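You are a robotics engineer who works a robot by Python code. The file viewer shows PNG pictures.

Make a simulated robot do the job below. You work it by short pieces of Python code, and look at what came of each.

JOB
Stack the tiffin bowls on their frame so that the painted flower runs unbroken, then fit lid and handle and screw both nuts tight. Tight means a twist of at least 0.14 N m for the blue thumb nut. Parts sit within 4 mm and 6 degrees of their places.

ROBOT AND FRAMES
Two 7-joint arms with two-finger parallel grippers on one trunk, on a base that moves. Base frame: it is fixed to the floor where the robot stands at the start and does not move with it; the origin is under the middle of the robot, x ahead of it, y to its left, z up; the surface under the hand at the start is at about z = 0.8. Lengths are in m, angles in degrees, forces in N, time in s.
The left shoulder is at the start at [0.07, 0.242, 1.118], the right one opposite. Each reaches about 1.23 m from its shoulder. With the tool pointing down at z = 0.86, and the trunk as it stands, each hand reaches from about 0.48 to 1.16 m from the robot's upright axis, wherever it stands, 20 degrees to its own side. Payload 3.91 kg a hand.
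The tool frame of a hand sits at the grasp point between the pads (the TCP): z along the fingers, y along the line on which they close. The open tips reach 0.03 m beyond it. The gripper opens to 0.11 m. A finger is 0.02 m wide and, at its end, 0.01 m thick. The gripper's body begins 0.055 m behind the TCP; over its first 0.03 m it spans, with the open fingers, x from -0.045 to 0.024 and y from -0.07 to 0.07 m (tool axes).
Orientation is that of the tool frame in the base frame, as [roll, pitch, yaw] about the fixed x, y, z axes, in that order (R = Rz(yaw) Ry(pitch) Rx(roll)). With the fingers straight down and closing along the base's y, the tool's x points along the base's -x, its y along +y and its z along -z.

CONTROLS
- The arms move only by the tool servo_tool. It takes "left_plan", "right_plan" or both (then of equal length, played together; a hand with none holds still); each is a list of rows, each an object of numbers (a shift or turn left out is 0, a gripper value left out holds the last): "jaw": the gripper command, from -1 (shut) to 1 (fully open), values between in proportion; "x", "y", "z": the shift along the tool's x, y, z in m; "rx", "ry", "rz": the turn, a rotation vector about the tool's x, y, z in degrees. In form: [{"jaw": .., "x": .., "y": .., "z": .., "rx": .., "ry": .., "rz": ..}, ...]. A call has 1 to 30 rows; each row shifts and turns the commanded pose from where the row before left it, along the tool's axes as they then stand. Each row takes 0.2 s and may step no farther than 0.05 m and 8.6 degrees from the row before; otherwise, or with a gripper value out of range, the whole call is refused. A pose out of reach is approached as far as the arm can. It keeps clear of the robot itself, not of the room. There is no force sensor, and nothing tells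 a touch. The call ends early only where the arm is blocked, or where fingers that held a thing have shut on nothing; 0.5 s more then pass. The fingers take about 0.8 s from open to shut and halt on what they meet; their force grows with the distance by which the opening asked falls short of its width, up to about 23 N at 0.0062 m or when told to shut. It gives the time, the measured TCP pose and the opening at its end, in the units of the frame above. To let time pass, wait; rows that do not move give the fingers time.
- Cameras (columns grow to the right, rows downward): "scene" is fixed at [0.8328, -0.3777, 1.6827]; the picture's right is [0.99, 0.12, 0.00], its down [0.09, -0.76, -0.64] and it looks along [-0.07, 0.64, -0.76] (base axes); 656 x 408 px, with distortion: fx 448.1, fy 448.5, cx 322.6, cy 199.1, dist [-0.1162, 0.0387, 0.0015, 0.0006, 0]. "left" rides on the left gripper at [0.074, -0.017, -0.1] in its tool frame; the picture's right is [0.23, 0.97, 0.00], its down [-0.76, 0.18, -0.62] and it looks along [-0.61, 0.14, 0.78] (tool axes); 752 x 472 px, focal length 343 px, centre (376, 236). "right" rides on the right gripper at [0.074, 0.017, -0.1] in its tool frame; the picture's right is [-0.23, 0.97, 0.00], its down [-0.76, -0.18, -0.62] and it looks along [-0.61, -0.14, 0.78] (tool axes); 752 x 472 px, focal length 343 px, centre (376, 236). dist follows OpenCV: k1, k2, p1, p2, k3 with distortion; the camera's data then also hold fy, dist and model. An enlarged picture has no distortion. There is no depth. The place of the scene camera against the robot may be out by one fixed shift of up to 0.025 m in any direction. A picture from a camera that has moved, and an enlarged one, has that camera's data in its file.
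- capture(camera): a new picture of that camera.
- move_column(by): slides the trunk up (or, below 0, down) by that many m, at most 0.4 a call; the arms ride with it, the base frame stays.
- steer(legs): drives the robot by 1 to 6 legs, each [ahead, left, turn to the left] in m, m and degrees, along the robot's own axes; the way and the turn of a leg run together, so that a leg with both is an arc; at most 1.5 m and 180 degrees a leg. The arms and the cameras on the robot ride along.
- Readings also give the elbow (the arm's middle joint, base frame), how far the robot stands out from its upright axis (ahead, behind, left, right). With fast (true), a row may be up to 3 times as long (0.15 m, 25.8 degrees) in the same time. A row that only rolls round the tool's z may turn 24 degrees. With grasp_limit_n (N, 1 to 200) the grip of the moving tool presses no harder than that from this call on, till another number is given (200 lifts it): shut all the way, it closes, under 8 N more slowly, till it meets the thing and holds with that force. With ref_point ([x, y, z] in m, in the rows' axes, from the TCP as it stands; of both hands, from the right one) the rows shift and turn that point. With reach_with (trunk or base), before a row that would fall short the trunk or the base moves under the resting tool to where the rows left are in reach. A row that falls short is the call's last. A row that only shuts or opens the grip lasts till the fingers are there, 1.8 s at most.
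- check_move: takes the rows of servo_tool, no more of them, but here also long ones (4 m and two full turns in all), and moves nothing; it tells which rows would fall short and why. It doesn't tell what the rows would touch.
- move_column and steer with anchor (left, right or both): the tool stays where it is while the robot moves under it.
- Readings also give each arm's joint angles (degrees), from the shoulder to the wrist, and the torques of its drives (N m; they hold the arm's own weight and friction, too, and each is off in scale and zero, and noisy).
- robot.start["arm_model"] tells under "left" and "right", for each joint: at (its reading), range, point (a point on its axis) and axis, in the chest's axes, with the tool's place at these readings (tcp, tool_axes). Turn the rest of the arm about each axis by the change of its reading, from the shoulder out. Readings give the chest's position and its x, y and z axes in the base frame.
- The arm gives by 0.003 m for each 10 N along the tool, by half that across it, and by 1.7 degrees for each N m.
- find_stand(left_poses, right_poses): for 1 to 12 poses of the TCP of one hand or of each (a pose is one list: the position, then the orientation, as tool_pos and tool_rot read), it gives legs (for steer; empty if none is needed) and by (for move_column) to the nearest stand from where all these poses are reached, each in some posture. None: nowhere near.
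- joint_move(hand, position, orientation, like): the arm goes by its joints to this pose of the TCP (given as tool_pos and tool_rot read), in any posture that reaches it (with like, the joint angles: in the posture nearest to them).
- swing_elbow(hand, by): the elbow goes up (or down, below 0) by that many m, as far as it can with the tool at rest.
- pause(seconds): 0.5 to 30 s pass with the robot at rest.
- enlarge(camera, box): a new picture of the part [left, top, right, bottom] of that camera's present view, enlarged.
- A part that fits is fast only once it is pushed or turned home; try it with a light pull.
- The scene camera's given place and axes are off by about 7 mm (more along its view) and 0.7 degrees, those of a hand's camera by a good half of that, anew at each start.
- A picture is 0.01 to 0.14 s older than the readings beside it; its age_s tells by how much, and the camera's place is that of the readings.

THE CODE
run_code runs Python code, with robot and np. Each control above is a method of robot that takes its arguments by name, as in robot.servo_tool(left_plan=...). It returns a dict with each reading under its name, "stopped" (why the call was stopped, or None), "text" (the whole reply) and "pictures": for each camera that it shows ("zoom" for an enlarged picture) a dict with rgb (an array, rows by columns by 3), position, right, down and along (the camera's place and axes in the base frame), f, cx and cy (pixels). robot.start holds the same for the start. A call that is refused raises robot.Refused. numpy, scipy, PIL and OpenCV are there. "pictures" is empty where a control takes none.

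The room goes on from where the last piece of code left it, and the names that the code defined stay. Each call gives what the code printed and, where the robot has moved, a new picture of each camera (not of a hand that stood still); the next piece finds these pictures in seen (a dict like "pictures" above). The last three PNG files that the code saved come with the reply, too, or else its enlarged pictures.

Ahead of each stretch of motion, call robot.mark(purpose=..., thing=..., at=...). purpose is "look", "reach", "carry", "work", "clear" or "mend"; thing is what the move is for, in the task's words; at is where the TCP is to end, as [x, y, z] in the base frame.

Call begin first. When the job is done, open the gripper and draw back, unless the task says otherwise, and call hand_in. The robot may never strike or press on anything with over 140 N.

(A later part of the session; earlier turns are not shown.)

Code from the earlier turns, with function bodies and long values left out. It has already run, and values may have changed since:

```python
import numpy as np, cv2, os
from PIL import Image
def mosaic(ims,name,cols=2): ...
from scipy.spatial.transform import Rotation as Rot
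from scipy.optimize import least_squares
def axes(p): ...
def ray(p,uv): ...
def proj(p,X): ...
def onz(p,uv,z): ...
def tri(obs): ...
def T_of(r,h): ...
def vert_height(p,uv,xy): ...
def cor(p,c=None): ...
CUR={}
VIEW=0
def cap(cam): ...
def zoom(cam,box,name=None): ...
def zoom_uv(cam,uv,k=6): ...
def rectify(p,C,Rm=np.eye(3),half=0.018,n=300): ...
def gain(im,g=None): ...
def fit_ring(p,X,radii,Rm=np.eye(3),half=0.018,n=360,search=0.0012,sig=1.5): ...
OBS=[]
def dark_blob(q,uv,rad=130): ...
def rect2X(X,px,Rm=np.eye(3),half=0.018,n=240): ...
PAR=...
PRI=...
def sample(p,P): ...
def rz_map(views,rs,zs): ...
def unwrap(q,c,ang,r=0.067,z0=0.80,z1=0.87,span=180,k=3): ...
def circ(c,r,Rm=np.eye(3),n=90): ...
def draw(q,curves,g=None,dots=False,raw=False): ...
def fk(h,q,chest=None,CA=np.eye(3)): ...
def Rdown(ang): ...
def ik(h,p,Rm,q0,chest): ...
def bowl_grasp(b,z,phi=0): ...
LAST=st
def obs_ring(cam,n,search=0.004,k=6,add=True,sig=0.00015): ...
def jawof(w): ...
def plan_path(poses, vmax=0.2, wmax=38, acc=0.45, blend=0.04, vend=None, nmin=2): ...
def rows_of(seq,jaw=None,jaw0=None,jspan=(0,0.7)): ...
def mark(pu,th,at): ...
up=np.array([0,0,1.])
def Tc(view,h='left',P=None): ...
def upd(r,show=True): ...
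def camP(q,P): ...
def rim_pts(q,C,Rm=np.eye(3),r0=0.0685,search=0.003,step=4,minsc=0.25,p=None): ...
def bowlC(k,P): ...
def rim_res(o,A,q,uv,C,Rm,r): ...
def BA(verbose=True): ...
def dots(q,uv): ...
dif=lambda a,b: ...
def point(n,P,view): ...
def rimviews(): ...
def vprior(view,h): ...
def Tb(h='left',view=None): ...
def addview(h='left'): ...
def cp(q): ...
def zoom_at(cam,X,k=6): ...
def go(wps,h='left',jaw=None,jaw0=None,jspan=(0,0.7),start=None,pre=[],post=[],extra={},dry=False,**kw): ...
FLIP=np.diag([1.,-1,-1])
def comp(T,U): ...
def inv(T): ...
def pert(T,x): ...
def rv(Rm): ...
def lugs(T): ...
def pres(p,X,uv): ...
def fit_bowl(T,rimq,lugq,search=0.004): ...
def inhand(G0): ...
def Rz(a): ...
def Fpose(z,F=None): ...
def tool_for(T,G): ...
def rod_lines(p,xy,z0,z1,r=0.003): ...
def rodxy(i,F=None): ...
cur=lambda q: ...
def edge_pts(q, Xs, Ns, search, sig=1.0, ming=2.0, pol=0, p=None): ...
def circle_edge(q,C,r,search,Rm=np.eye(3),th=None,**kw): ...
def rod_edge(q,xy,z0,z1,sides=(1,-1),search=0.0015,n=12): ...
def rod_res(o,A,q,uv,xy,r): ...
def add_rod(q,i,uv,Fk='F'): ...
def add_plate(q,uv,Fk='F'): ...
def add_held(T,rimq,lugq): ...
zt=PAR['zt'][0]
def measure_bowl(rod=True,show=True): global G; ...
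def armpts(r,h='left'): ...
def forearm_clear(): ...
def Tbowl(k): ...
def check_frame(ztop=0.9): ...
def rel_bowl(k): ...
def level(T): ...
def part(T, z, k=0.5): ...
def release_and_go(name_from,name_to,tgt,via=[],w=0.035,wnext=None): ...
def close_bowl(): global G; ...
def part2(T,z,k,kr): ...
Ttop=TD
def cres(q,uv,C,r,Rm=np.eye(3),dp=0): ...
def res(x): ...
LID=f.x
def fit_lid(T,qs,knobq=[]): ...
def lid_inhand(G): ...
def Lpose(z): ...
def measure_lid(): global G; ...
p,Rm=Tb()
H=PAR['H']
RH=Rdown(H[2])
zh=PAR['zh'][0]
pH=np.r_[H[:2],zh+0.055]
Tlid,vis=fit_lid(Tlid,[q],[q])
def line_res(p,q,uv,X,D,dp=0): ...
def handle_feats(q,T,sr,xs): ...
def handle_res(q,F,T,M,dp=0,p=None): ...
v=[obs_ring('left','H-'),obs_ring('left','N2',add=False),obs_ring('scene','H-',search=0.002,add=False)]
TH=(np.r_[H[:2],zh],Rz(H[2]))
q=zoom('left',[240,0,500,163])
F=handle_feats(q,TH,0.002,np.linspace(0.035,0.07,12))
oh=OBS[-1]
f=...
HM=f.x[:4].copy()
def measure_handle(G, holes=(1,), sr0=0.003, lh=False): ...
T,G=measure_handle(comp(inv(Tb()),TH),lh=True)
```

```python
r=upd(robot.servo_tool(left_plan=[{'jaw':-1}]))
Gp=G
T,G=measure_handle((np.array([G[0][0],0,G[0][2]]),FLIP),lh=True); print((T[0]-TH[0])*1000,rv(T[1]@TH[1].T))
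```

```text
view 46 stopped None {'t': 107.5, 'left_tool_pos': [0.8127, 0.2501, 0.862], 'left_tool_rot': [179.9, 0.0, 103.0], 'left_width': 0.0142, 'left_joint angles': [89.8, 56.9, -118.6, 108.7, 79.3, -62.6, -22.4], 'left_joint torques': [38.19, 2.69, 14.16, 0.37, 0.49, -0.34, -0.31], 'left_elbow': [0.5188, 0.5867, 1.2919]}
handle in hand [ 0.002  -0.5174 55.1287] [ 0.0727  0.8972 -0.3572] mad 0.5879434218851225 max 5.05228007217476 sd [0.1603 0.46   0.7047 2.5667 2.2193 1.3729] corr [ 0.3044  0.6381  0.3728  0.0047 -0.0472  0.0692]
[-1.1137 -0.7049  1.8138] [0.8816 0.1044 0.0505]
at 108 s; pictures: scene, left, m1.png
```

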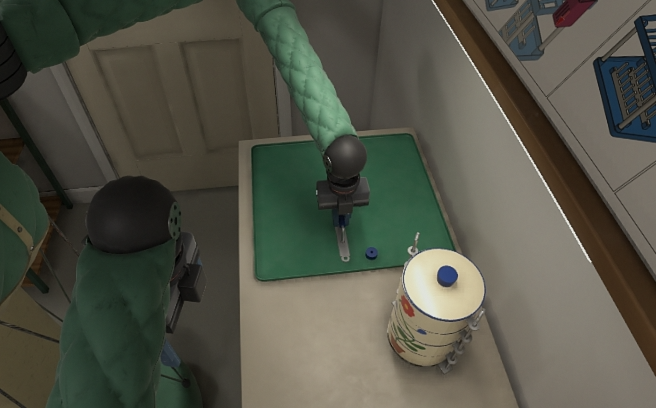

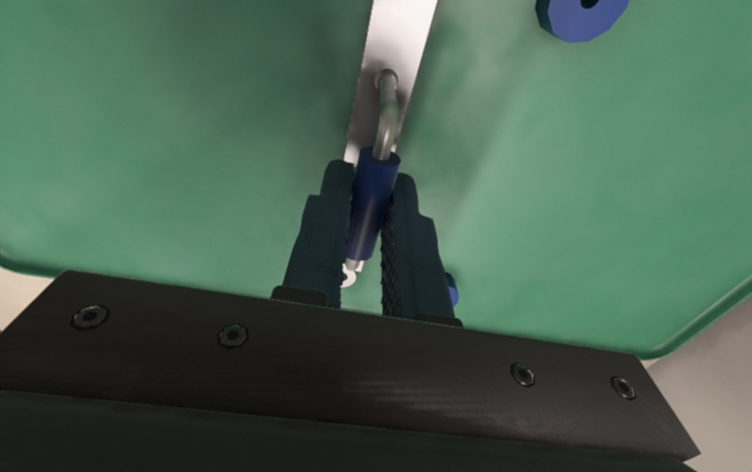

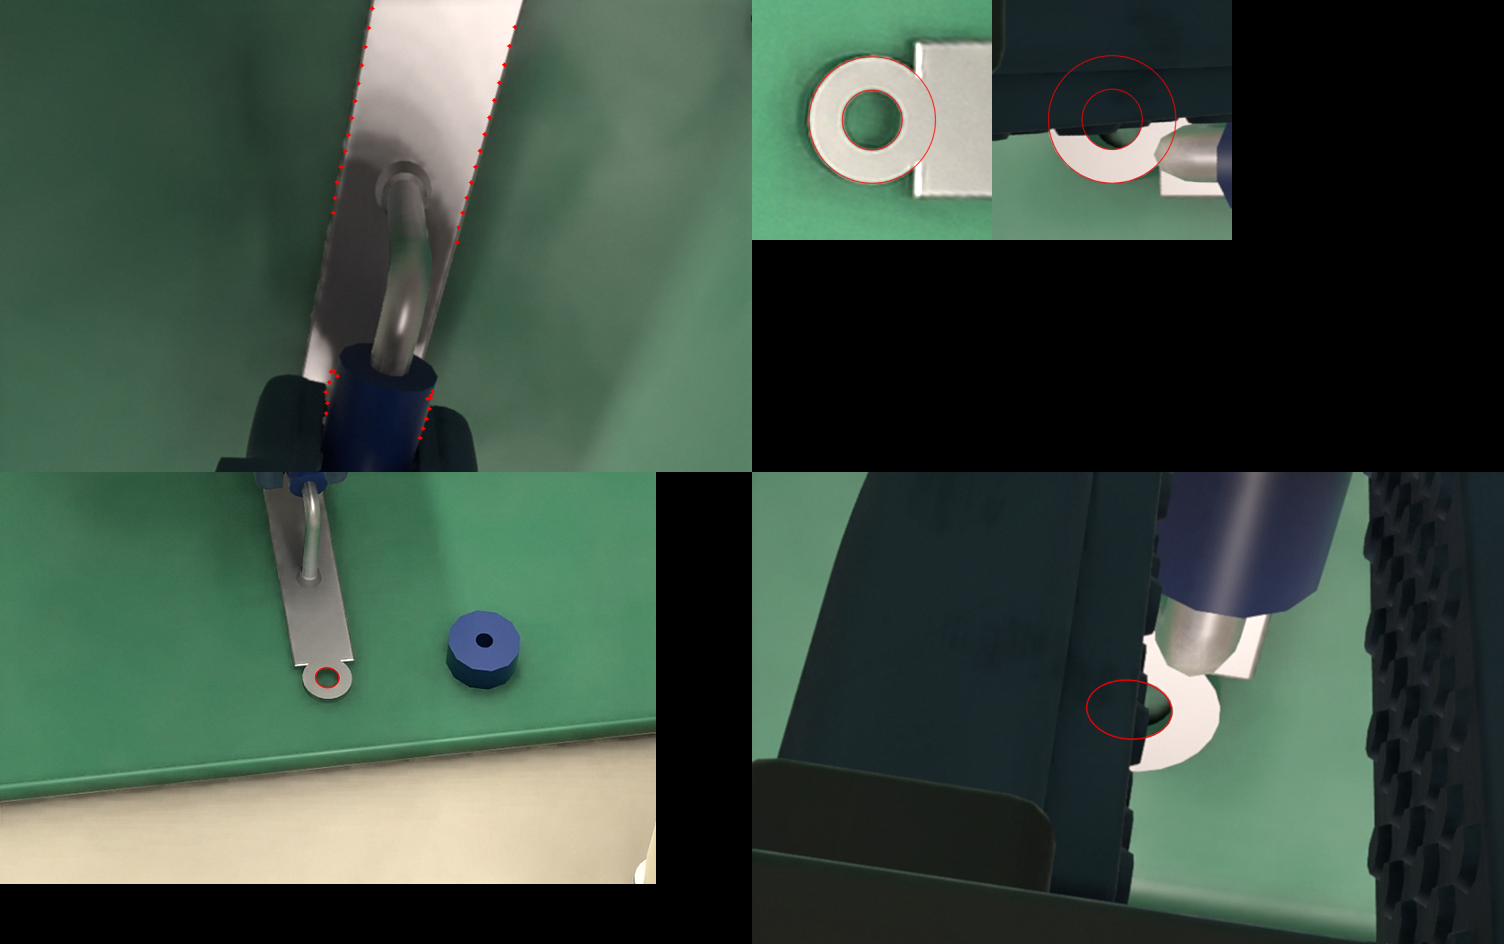

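```python
_hf=handle_feats
def handle_feats(q,T,sr,xs):
    F=_hf(q,T,sr,xs); F.pop(('end',0),None); return F
Gs=comp(inv(Tb()),TH); print(Gs[0]*1000,rv(Gs[1]@FLIP))
import inspect
def measure_handle(G,holes=(1,),sr0=0.002,lh=True,flat=None,gs=(0.0005,0.002)):
    addview(); k=('v','left',VIEW); T=comp(Tb(),G); q=zoom('left',[215,0,535,200])
    qs=[(zoom_at('scene',lugs(T)[i]),i) for i in holes]
    if lh: qs.append((zoom_at('left',lugs(T)[1]),1))
    for it,sr in enumerate((sr0,0.0012,0.001)):
        F=handle_feats(q,T,sr,np.linspace(0.03,0.064,14)); hs=[];vis=[]
        if it>0:
            for qq,i in qs:
                Xn,scl,v=fit_ring(cp(qq),lugs(T)[i],[0.0045,0.0095],T[1],search=0.003 if it==1 and qq['cam']=='scene' else 0.0012); hs.append((qq,i,proj(cp(qq),Xn)[0])); vis.append(v)
        def res(x):
            P={**PAR,k:x[6:]}; U=pert(T,x[:6]); Gx=comp(inv(Tc(VIEW,'left',P)),U)
            o=[handle_res(q,F,U,HM,p=camP(q,P))/0.0002]+[pres(camP(qq,P),lugs(U)[i],uv)/0.00012 for qq,i,uv in hs]+[(x[6:]-PRI[k][0])/PRI[k][1],(Gx[0]-G[0])/gs[0],np.radians(rv(Gx[1]@G[1].T))/np.array([.01,gs[1],.01])]
            if flat: o+=[[(U[0][2]-flat)/0.0002],U[1][:2,2]/0.001]
            return np.concatenate(o)
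        f=least_squares(res,np.r_[np.zeros(6),PAR[k]],loss='soft_l1',f_scale=1.5,x_scale=0.001); T=pert(T,f.x[:6]); PAR[k]=f.x[6:]
    G=comp(inv(Tb()),T); sd=np.sqrt(np.diag(np.linalg.pinv(f.jac.T@f.jac)))
    print('handle in hand',G[0]*1000,rv(G[1]@FLIP),'mad',np.median(np.abs(f.fun)),'max',np.abs(f.fun).max(),'sd',sd[:6]*1000,'corr',(PAR[k]-PRI[k][0])*1000)
    print('hole-rod mm',[(lugs(T)[i]-np.r_[rodxy(i),zt])*1000 for i in(0,1)],'tilt',T[1][:,2],'z',T[0][2])
    mosaic([dots(q,np.vstack(list(F.values()))),np.hstack(vis)]+[draw(qq,[circ(lugs(T)[i],0.0045,T[1])]+rod_lines(cp(qq),rodxy(i),1.02,zt)) for qq,i in qs],'m1.png')
    return T,G
T,G=measure_handle(Gs,flat=zh,gs=(0.002,0.01))
assert abs(G[0][1])<0.0015 and np.abs(rv(G[1]@FLIP)).max()<1
mark('carry','handle',tool_for(Fpose(1.051),G)[0])
wps=[tool_for((T[0]+0.07*up,level(T)[1]),G),tool_for((np.array([0.85,0.205,1.095]),Rz(2.0)),G),tool_for(Fpose(1.095),G),tool_for(Fpose(zt+0.014),G)]
r=go(wps,blend=[0.035,0.05,0.012],vmax=0.2,acc=0.35,vend=0.15)
T,G=measure_handle(G)
q=zoom_at('scene',lugs(T)[0]); Image.fromarray(draw(q,[circ(lugs(T)[0],0.0045,T[1])]+rod_lines(cp(q),rodxy(0),1.02,zt))).save('m2.png')
```

```text
[ 0.4393  0.7207 56.9461] [ 0.1713  0.0149 -0.308 ]
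handle in hand [ 1.2624 -0.5213 55.2738] [ 0.1289  0.0313 -0.2694] mad 0.3355219048501248 max 3.79314968796974 sd [0.1621 0.1945 0.1997 0.9917 0.974  1.3824] corr [ 0.6801 -0.2677 -1.2431 -0.2231  0.273   0.0831]
hole-rod mm [array([-158.6793,  262.0132, -254.957 ]), array([-218.2022,  234.743 , -254.9797])] tilt [-0.0003 -0.0002  1.    ] z 0.8064353080812143
view 47 stopped None {'t': 112.4, 'left_tool_pos': [1.0029, 0.0036, 1.132], 'left_tool_rot': [179.8, -0.1, 126.0], 'left_width': 0.0142, 'left_joint angles': [102.6, 29.2, -106.9, 86.2, 101.3, -80.1, 0.5], 'left_joint torques': [52.6, 0.51, 17.53, -5.07, 0.44, -0.17, -0.32], 'left_elbow': [0.6776, 0.3867, 1.4074]}
est [1.0043 0.0035 1.1326] err mm [1.2981 0.8293 1.8902] deg [ 0.2306 -0.0065  0.2086]
handle in hand [ 1.6418 -0.4619 54.7047] [ 0.1895  0.1515 -0.2232] mad 0.7157679058551694 max 4.4204331053305586 sd [0.3342 0.4831 0.8598 2.6431 2.4571 1.4095] corr [-0.4961 -1.1623 -0.7071 -0.0089  0.108  -0.1366]
hole-rod mm [array([ 0.4425,  0.0913, 16.2007]), array([ 0.8046,  0.358 , 15.3133])] tilt [ 0.0021 -0.0051  1.    ] z 1.077160665899576
at 112 s; pictures: scene, left, m1.png, m2.png
```

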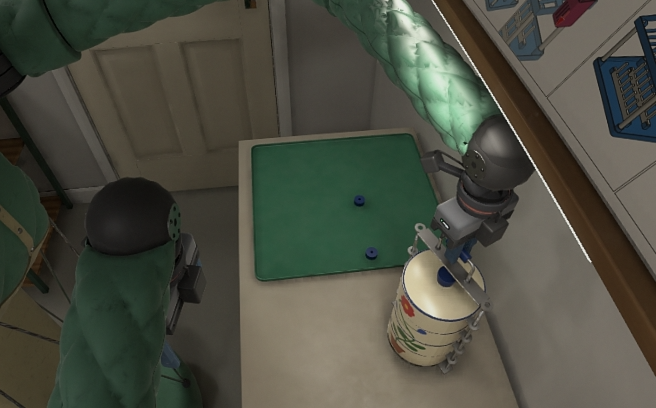

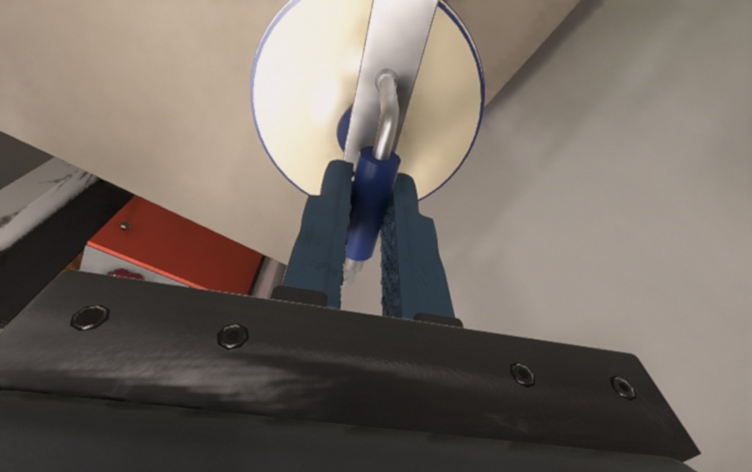

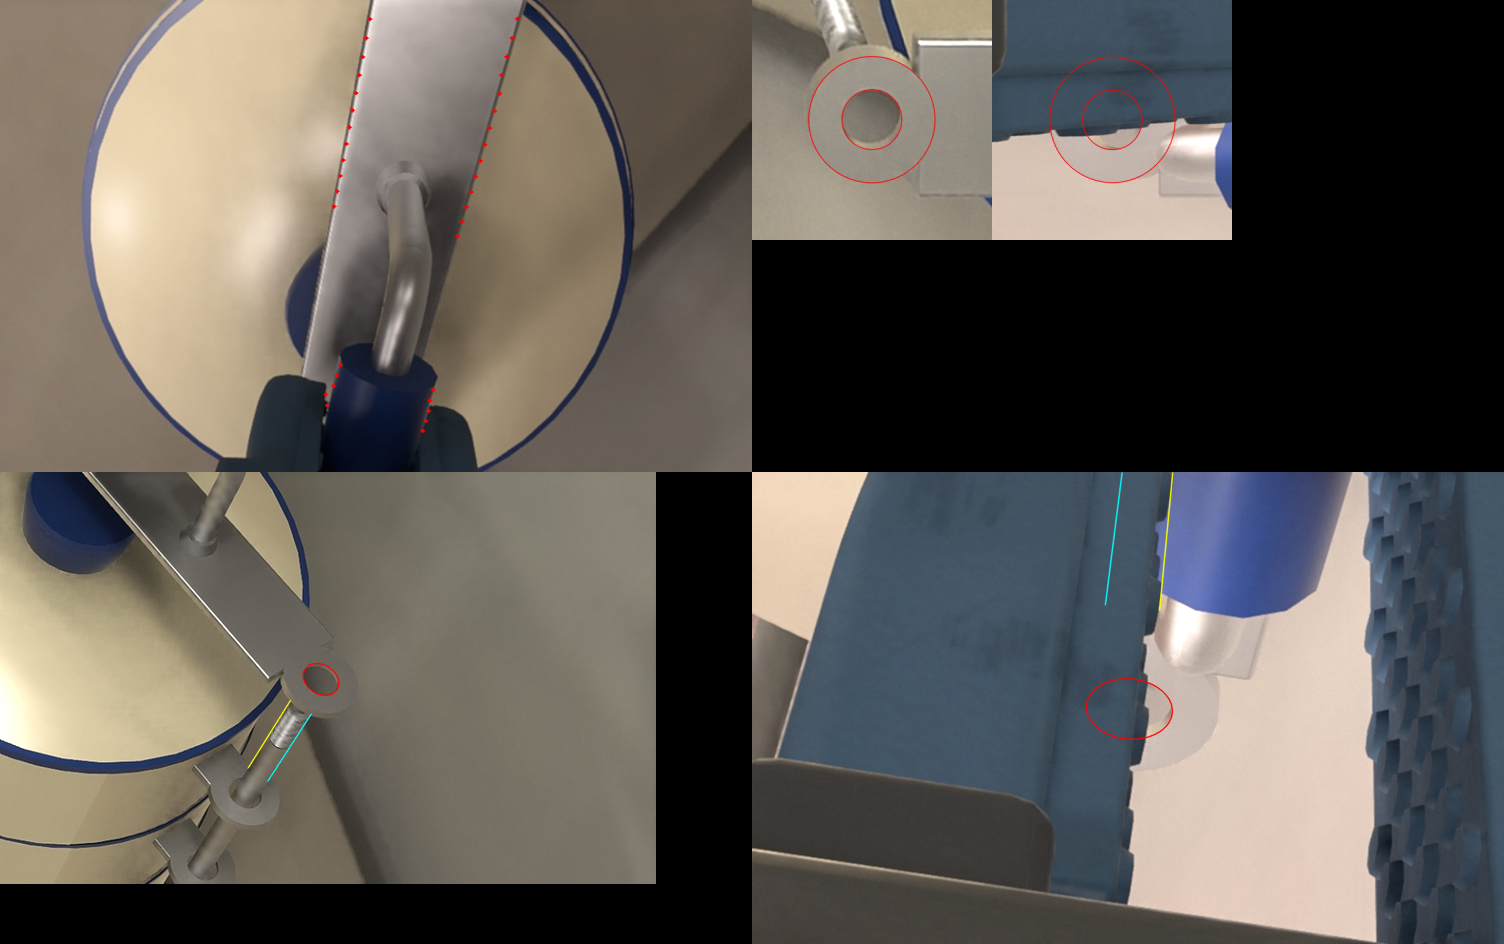

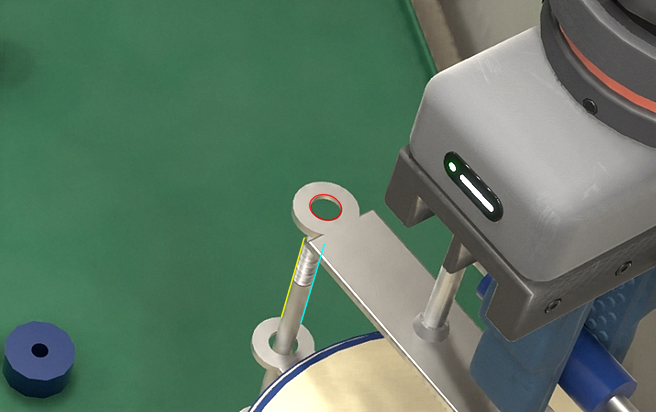

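```python
G=(np.array([1.2624,-0.5213,55.2738])/1000,Rot.from_rotvec(np.radians([0.1289,0.0313,-0.2694])).as_matrix()@FLIP)
def view_from_lid(extra=None,q=None):
    addview(); k=('v','left',VIEW); q=q or zoom('left',[190,0,570,238])
    for sr in(0.002,0.001):
        uv=circle_edge(q,Tlid[0],LID[3],sr,Tlid[1],pol=-1,ming=12)
        def res(x):
            P={**PAR,k:x}; c=camP(q,P)
            return np.concatenate([rim_res(c['position'],axes(c),q,uv,Tlid[0],Tlid[1],LID[3])/0.0006,(x-PRI[k][0])/PRI[k][1]]+([extra(P)] if extra else []))
        f=least_squares(res,PAR[k],loss='cauchy',x_scale=0.001); PAR[k]=f.x
    print('n',len(uv),'corr',(PAR[k]-PRI[k][0])*1000,'lid mad',np.median(np.abs(f.fun[:len(uv)]))*0.6,'extra',f.fun[len(uv)+6:]); return dots(q,uv)
def handle_over():
    T=comp(Tb(),G); hs=[];vis=[]
    for i in(0,1):
        qq=zoom_at('scene',lugs(T)[i]); Xn,scl,v=fit_ring(cp(qq),lugs(T)[i],[0.0045,0.0095],T[1],search=0.0015); hs.append((qq,i,proj(cp(qq),Xn)[0])); vis.append(v)
    im=view_from_lid(lambda P:np.concatenate([pres(cp(qq),lugs(comp(Tc(VIEW,'left',P),G))[i],uv)/(0.00015,0.0003)[i] for qq,i,uv in hs]))
    T=comp(Tb(),G); print('hole-rod mm',[(lugs(T)[i]-np.r_[rodxy(i),zt])*1000 for i in(0,1)],'tilt',T[1][:,2],'z',T[0][2])
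    mosaic([im,np.hstack(vis)]+[draw(qq,[circ(lugs(T)[i],0.0045,T[1])]) for qq,i,uv in hs],'m1.png'); return T
T=handle_over()
```

```text
n 47 corr [-0.6854  0.1015 -0.4549  0.1659  0.4393 -0.0809] lid mad 0.08589266274114382 extra [-2.2631 -4.312  -0.4925 -2.8087]
hole-rod mm [array([ 0.3528,  0.984 , 15.7365]), array([ 0.8303,  1.3333, 15.1422])] tilt [ 0.0003 -0.0042  1.    ] z 1.0768430044108803
at 112 s; pictures: m1.png
```

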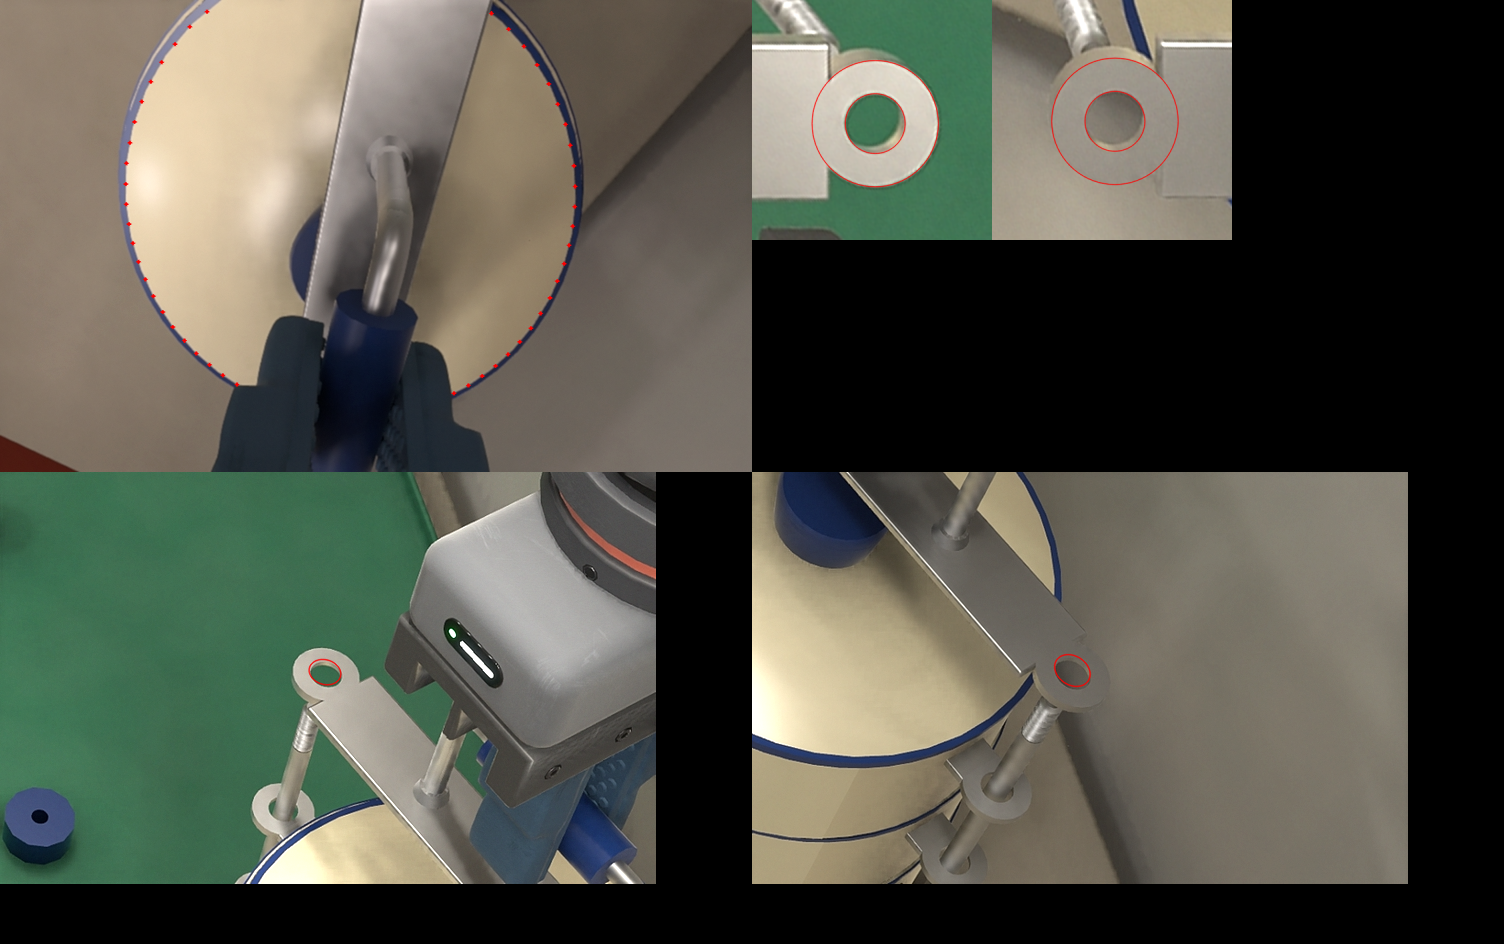

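```python
p,Rm=Tb()
r=go([(p+np.array([-0.0005,-0.0007,-0.0115]),Rm)],vmax=0.025,acc=0.08)
T=handle_over()
```

```text
view 48 stopped None {'t': 113.4, 'left_tool_pos': [1.0026, 0.0027, 1.1195], 'left_tool_rot': [179.8, -0.2, 126.0], 'left_width': 0.0142, 'left_joint angles': [101.8, 29.1, -107.0, 86.3, 100.6, -79.6, 0.7], 'left_joint torques': [53.21, 0.56, 17.44, -6.23, 0.3, 0.02, -0.27], 'left_elbow': [0.675, 0.3831, 1.4037]}
est [1.003  0.0029 1.1198] err mm [-0.0677 -0.0238 -0.8605] deg [0.0172 0.0314 0.0563]
n 46 corr [ 0.2855 -0.1684  0.1191  0.0537  0.0335  0.0518] lid mad 0.08518511669553669 extra [-6.0548 -2.4477 -1.6998 -2.4848]
hole-rod mm [array([-0.0317,  0.0594,  3.5483]), array([0.584 , 0.5104, 2.8494])] tilt [ 0.0009 -0.0045  1.    ] z 1.064602526735086
at 113 s; pictures: scene, left, m1.png
```

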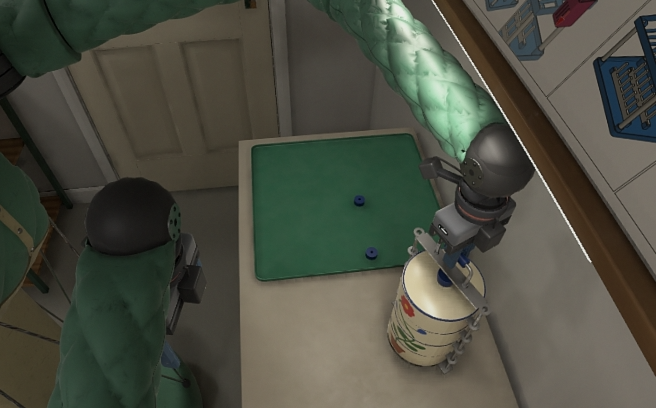

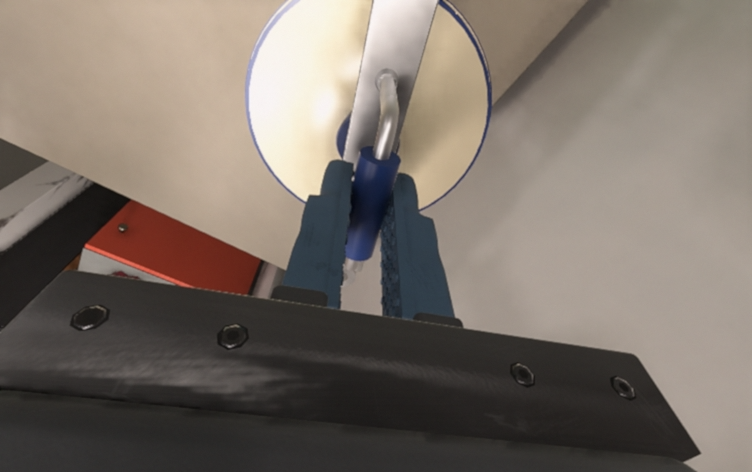

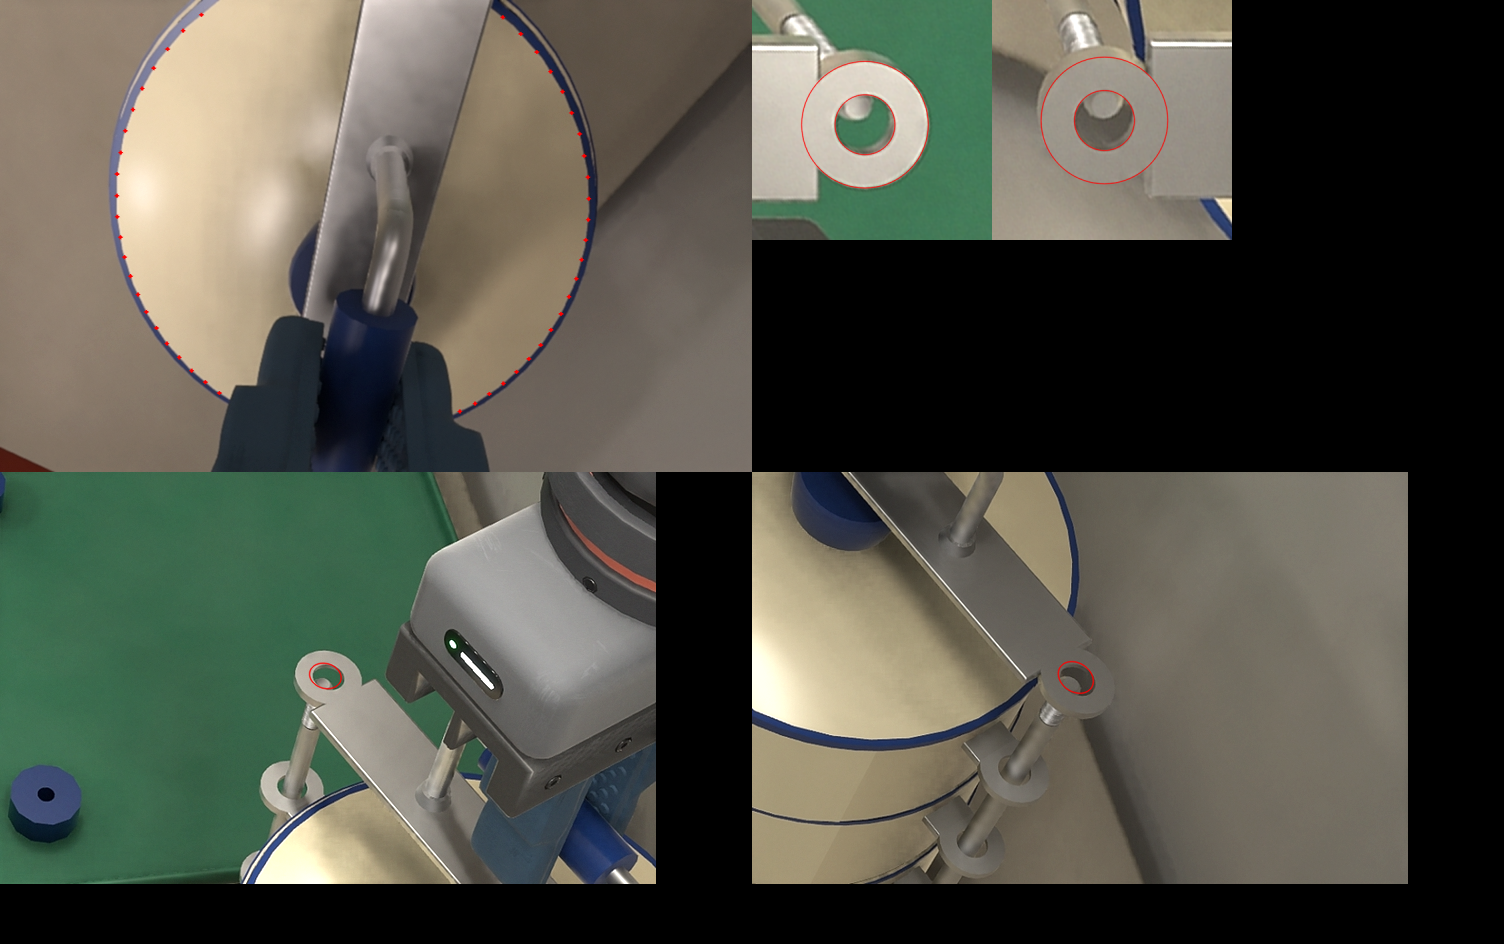

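```python
p,Rm=Tb()
r=go([(p+np.array([-0.0002,-0.0005,-0.0155]),Rm)],vmax=0.02,acc=0.06,post=[{}])
T=handle_over()
```

```text
view 49 stopped None {'t': 114.9, 'left_tool_pos': [1.0021, 0.0018, 1.1062], 'left_tool_rot': [180.0, -0.1, 125.8], 'left_width': 0.0142, 'left_joint angles': [100.9, 29.0, -107.0, 86.3, 99.8, -78.9, 0.9], 'left_joint torques': [48.45, 0.3, 14.11, -4.86, 0.18, -0.12, -0.38], 'left_elbow': [0.6747, 0.3819, 1.395]}
est [1.0029 0.0022 1.1064] err mm [-0.1914 -0.0545  1.9811] deg [-0.1326  0.0759 -0.1725]
n 46 corr [-0.0943 -0.794   1.0822  0.0267  0.2216 -0.1164] lid mad 0.08790012900541933 extra [-1.3744 -5.2614 -0.6372 -2.4277]
hole-rod mm [array([-0.3898, -1.2582, -8.9665]), array([-0.1943, -1.1149, -9.51  ])] tilt [ 0.0025 -0.0023  1.    ] z 1.052165411265094
at 115 s; pictures: scene, left, m1.png
```

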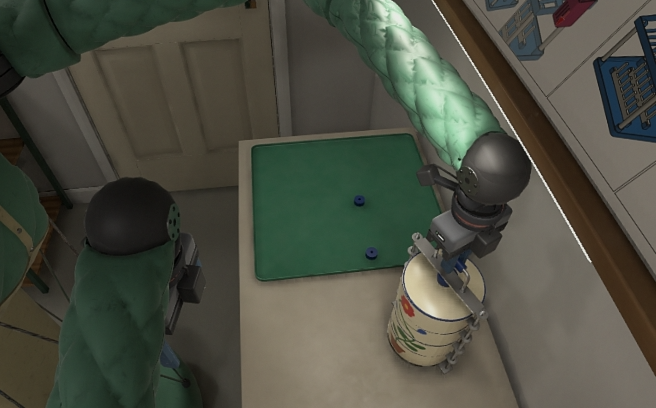

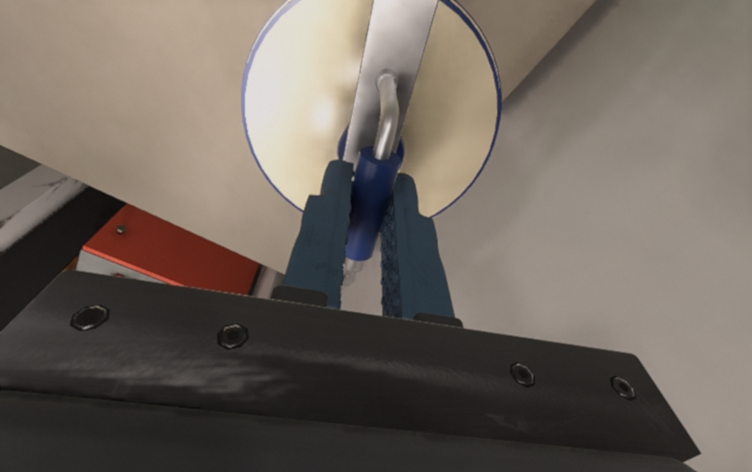

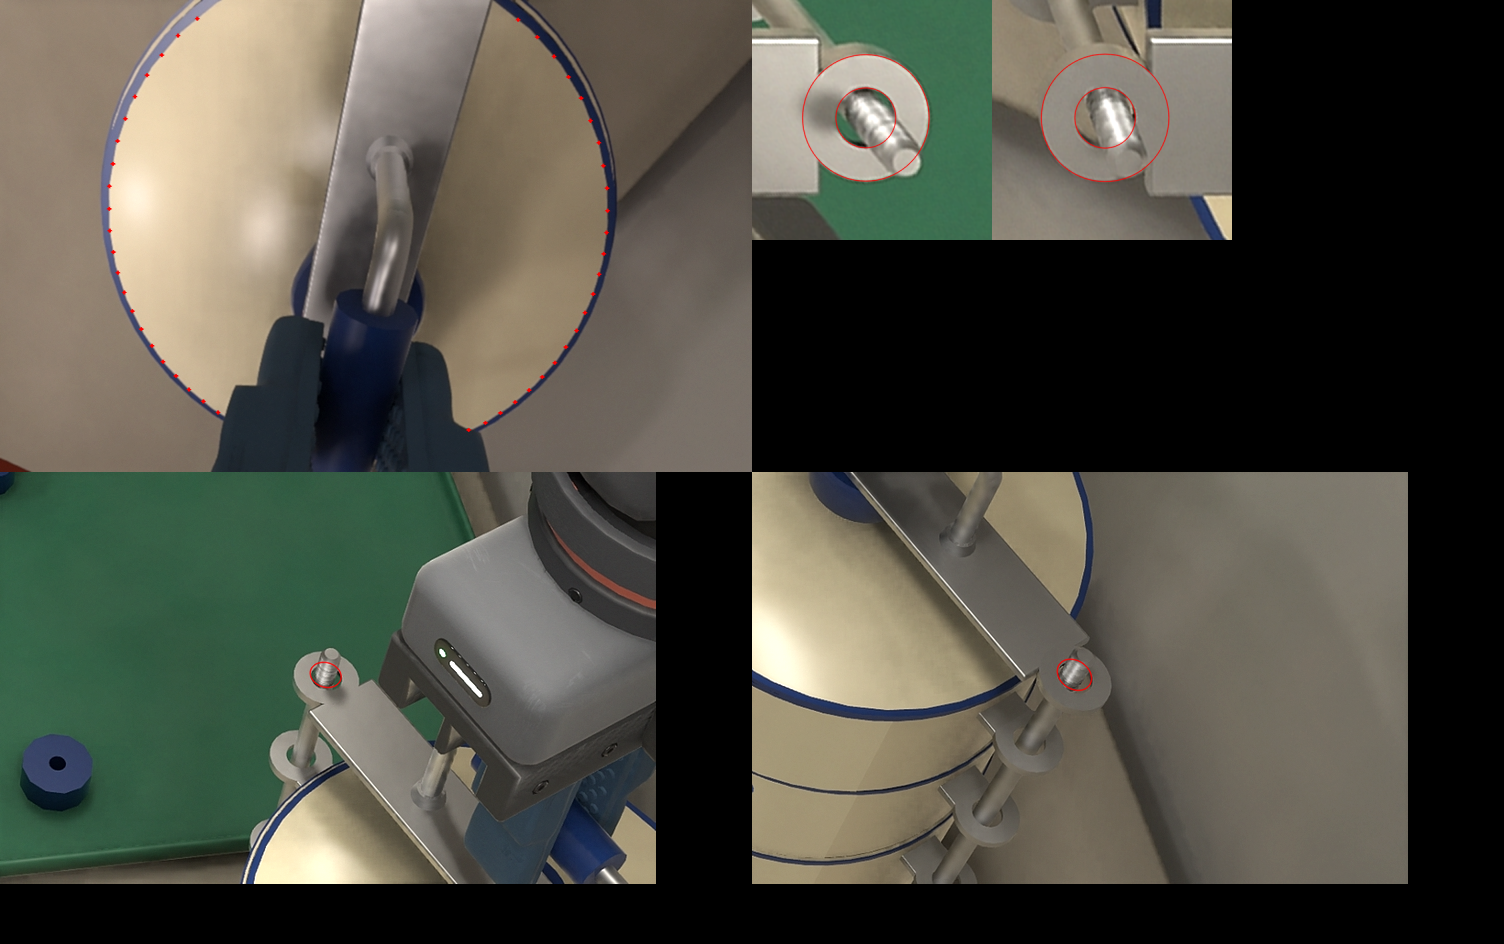

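```python
p,Rm=Tb()
mark('clear','handle',p+0.05*up)
upd(robot.servo_tool(left_plan=[{'z':-0.0015},{'jaw':jawof(0.044)}]))
zn=PAR['zn'][0]; RN=Rdown(np.radians(210)); pN=np.r_[PAR['N1'],zn+0.020]
mark('reach','blue thumb nut',pN)
r=go([(p+0.05*up,Rm),(np.array([0.895,0.17,1.15]),Rdown(np.radians(160))),(pN+0.11*up,RN),(pN+0.035*up,RN)],blend=[0.015,0.05,0.03],vmax=0.2)
addview(); v=[obs_ring('left','N1',add=False),obs_ring('scene','N1',search=0.001,add=False)]
Hp=[]
for i in(0,1):
    X=np.r_[rodxy(i),1.0512]; qq=zoom_at('scene',X); Xn,scl,vv=fit_ring(cp(qq),X,[0.0045,0.0095],search=0.002); v.append(vv); print('eye',i,(Xn-X)*1000,scl); Hp.append(Xn)
mosaic(v,'m1.png',4); o=check_frame(1.02)
```

```text
view 50 stopped None {'t': 116.1, 'left_tool_pos': [1.0022, 0.0018, 1.1055], 'left_tool_rot': [179.9, -0.2, 125.9], 'left_width': 0.044, 'left_joint angles': [100.8, 29.0, -107.0, 86.2, 99.8, -78.9, 0.9], 'left_joint torques': [51.28, -0.08, 16.44, -5.05, 0.4, -0.25, -0.5], 'left_elbow': [0.6747, 0.3819, 1.395]}
view 51 stopped None {'t': 120.7, 'left_tool_pos': [0.8911, 0.1886, 0.8716], 'left_tool_rot': [-179.9, -0.2, -150.1], 'left_width': 0.044, 'left_joint angles': [91.1, 46.4, -119.0, 99.2, 85.5, -61.7, 83.9], 'left_joint torques': [43.84, 1.95, 14.62, -2.43, 0.24, -0.03, -0.22], 'left_elbow': [0.5887, 0.5203, 1.3039]}
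est [0.8919 0.1889 0.8712] err mm [ 0.5655  0.7467 -0.1638] deg [-0.0736  0.0859 -0.0581]
N1 left [0.089  0.1299] 0.998
N1 scene [-0.0481 -0.0626] 1.005
eye 0 [ 0.1343 -1.4451  0.    ] 1.00346461483678
eye 1 [ 0.1583 -1.4568  0.    ] 1.0032117174576343
rod tip 0 [-0.0941 -0.0387  0.    ] 1.067286970309675
rod tip 1 [0.0066 0.0218 0.    ] 1.0500356949560972
at 121 s; pictures: scene, left, m1.png
```

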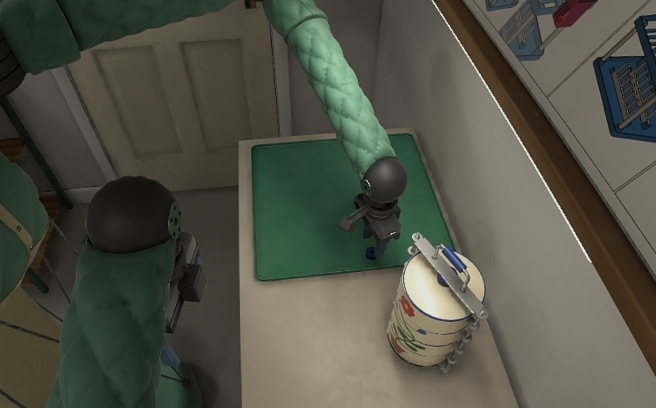

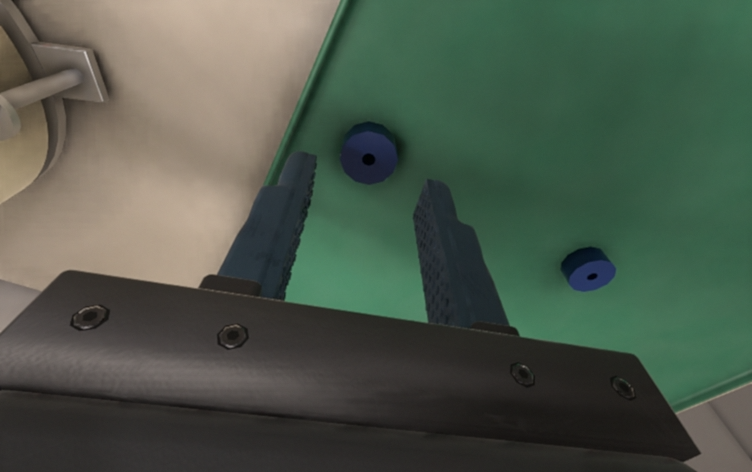

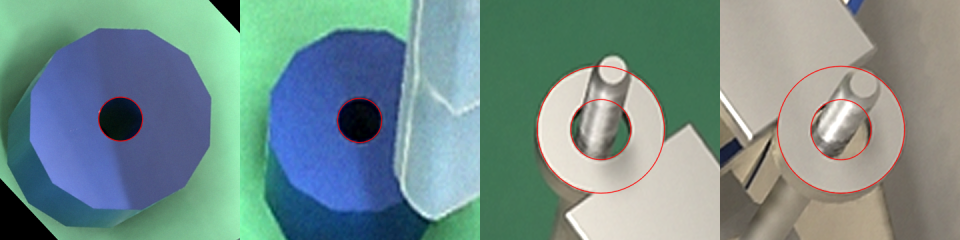

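```python
r=go([(pN,RN)],vmax=0.06,acc=0.2,vend=0.08)
NR=0.0135
def nut_inhand(G,search=0.003,save='m1.png'):
    # G: nut top centre in the tool frame; uses hole and 12 flats
    Tt=Tb(); T=comp(Tt,G); q=zoom_at('left',T[0],4); p=cp(q)
    Xn,scl,v=fit_ring(p,T[0],[0.0033],T[1],search=search); uvh=proj(p,Xn)[0]; T=(Xn,T[1])
    for sr in(0.0012,0.0006):
        E=[]
        for a in np.radians(np.arange(0,360,30)):
            n=np.cos(a)*T[1][:,0]+np.sin(a)*T[1][:,1]; t=np.cross(T[1][:,2],n)
            E.append((a,edge_pts(q,[T[0]+NR*n+s*t for s in(-0.0022,0,0.0022)],[n]*3,sr,ming=1.2)))
        def res(x):
            U=pert(T,x); o=[pres(p,U[0],uvh)/0.00005,x[3:]/np.array([.01,.01,.2])]
            for a,uv in E:
                if len(uv):
                    d=np.c_[(uv-[q['cx'],q['cy']])/q['f'],np.ones(len(uv))]@axes(p).T; z=U[1][:,2]; X=p['position']+d*(((U[0]-p['position'])@z)/(d@z))[:,None]
                    o.append(((X-U[0])@(np.cos(a)*U[1][:,0]+np.sin(a)*U[1][:,1])-NR)/0.00008)
            return np.concatenate(o)
        f=least_squares(res,np.zeros(6),loss='cauchy',x_scale=0.001); T=pert(T,f.x)
    G=comp(inv(Tt),T); print('nut in hand',G[0]*1000,rv(G[1]@FLIP),'mad',np.median(np.abs(f.fun))*0.08,'n',len(f.fun),'world',T[0])
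    im=dots(q,np.vstack([e[1] for e in E]))
    if save: mosaic([im,v],save)
    return G,im
G,_=nut_inhand(comp(inv(Tb()),(np.r_[PAR['N1'],zn],Rz(np.radians(210)))))
print(PAR['N1'],zn)
# finger outline in the plane x=+0.01
p,Rm=Tb(); c=cp(CUR['left'])
for uv in [(283,185),(268,187),(218,275),(199,285),(458,222),(471,226),(499,324),(518,332)]:
    o,d=ray(c,uv); o=Rm.T@(o-p); d=Rm.T@d; print(uv,(o+d*(0.01-o[0])/d[0])*1000)
```

```text
view 52 stopped None {'t': 122.2, 'left_tool_pos': [0.8899, 0.1885, 0.8354], 'left_tool_rot': [-179.9, -0.2, -150.1], 'left_width': 0.044, 'left_joint angles': [88.8, 45.1, -119.9, 97.3, 84.2, -59.3, 84.1], 'left_joint torques': [45.7, 2.9, 15.08, -1.58, 0.31, -0.14, -0.34], 'left_elbow': [0.5991, 0.5112, 1.2903]}
est [0.8904 0.1885 0.8361] err mm [-0.9195  0.3199 -0.2916] deg [-0.0589  0.0765 -0.112 ]
nut in hand [-0.4021 -0.1619 18.4513] [-0.097   0.0155  1.5997] mad 0.00758481967619469 n 41 world [0.8908 0.1885 0.8176]
[0.8913 0.1881] 0.8163581099674966
(283, 185) [ 10.     -30.6601   3.0844]
(268, 187) [ 10.     -34.8625   0.1553]
(218, 275) [ 10.     -36.4714 -40.2813]
(199, 285) [ 10.     -39.2407 -44.0304]
(458, 222) [10.     31.1497  1.523 ]
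(471, 226) [10.     35.8856  0.6002]
(499, 324) [ 10.      33.7826 -41.9605]
(518, 332) [ 10.      38.5502 -43.6181]
at 122 s; pictures: scene, left, m1.png
```

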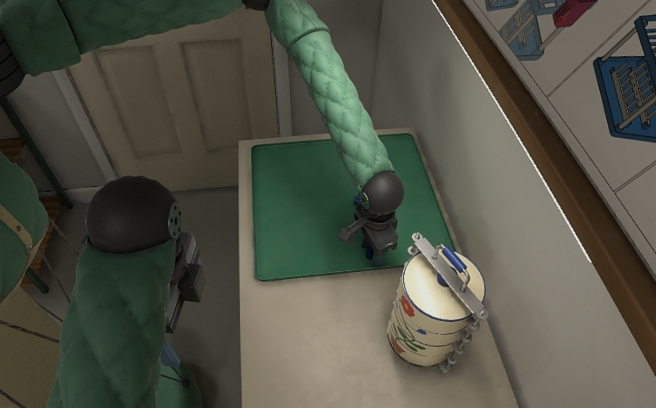

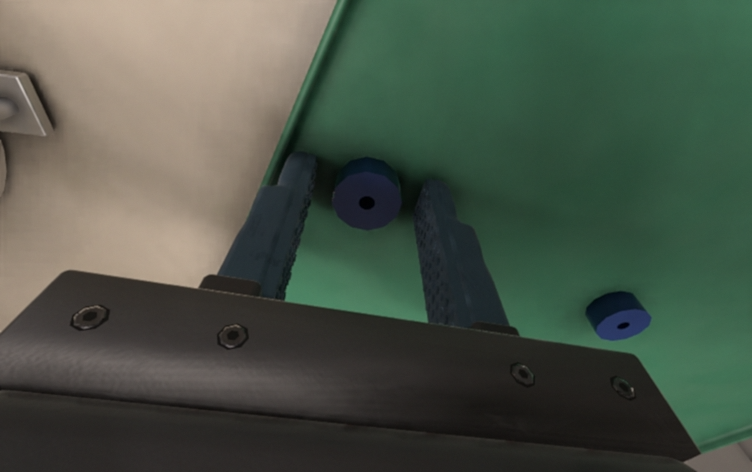

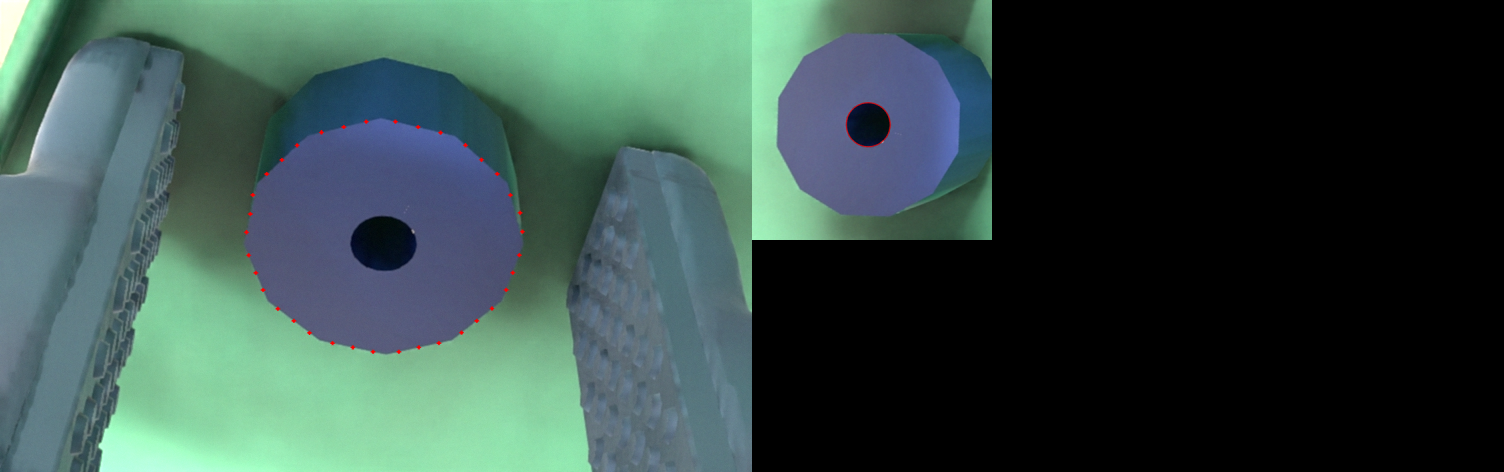

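```python
NR=0.013523
r=upd(robot.servo_tool(left_plan=[{'x':-0.0004,'z':-0.001,'jaw':jawof(0.035)},{'jaw':-1}]))
assert 0.023<LAST['left_width']<0.030
G,_=nut_inhand((np.array([0,0,G[0][2]+0.001]),FLIP))
def Npose(i,z,hd): return np.r_[rodxy(i),z],Rz(np.radians(hd))
NH=0.013
def lev(G): return G[0],FLIP
T=comp(Tb(),lev(G))
mark('carry','blue thumb nut',tool_for(Npose(0,zt+NH,280),lev(G))[0])
wps=[tool_for((T[0]+[-0.01,0.005,0.22],Rz(np.radians(240))),lev(G)),tool_for((np.array([0.895,0.17,1.135]),Rz(np.radians(255))),lev(G)),tool_for(Npose(0,1.135,278),lev(G)),tool_for(Npose(0,zt+NH+0.028,280),lev(G))]
r=go(wps,blend=[0.03,0.04,0.015],vmax=0.18,acc=0.35,vend=0.15)
G,im=nut_inhand(G,save=None)
T=comp(Tb(),G); qs=zoom_at('scene',T[0]-0.02*up); ql=zoom_at('left',np.r_[rodxy(0),zt],4)
mosaic([im,draw(ql,[circ(np.r_[rodxy(0),zt],0.002)]),draw(qs,[circ(T[0],0.014,T[1]),circ(T[0]-NH*up,0.014,T[1])])],'m1.png')
```

```text
view 53 stopped None {'t': 123.1, 'left_tool_pos': [0.8908, 0.1888, 0.838], 'left_tool_rot': [-179.8, -0.3, -150.1], 'left_width': 0.0263, 'left_joint angles': [88.8, 45.2, -119.8, 97.2, 84.5, -59.4, 83.9], 'left_joint torques': [44.68, 2.92, 14.84, -1.2, 0.33, -0.08, -0.37], 'left_elbow': [0.5955, 0.5122, 1.2892]}
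nut in hand [ 0.0031 -0.1779 19.9488] [-0.2595 -0.0637  1.4963] mad 0.01415060130396592 n 41 world [0.8912 0.1885 0.8175]
view 54 stopped None {'t': 126.8, 'left_tool_pos': [0.9518, 0.07, 1.1213], 'left_tool_rot': [-179.9, -0.1, -80.0], 'left_width': 0.0262, 'left_joint angles': [105.8, 37.1, -112.0, 96.4, 100.7, -76.3, 155.7], 'left_joint torques': [49.0, -1.65, 17.31, -5.69, 0.41, -0.22, -0.36], 'left_elbow': [0.6342, 0.4511, 1.431]}
est [0.9521 0.0704 1.1217] err mm [-0.8996 -0.2164 -0.6148] deg [-0.0035 -0.0729 -0.0114]
nut in hand [-0.0483 -0.1756 20.011 ] [-0.2111 -0.2743  1.4559] mad 0.015865588883959277 n 41 world [0.9523 0.0705 1.1017]
at 127 s; pictures: scene, left, m1.png
```

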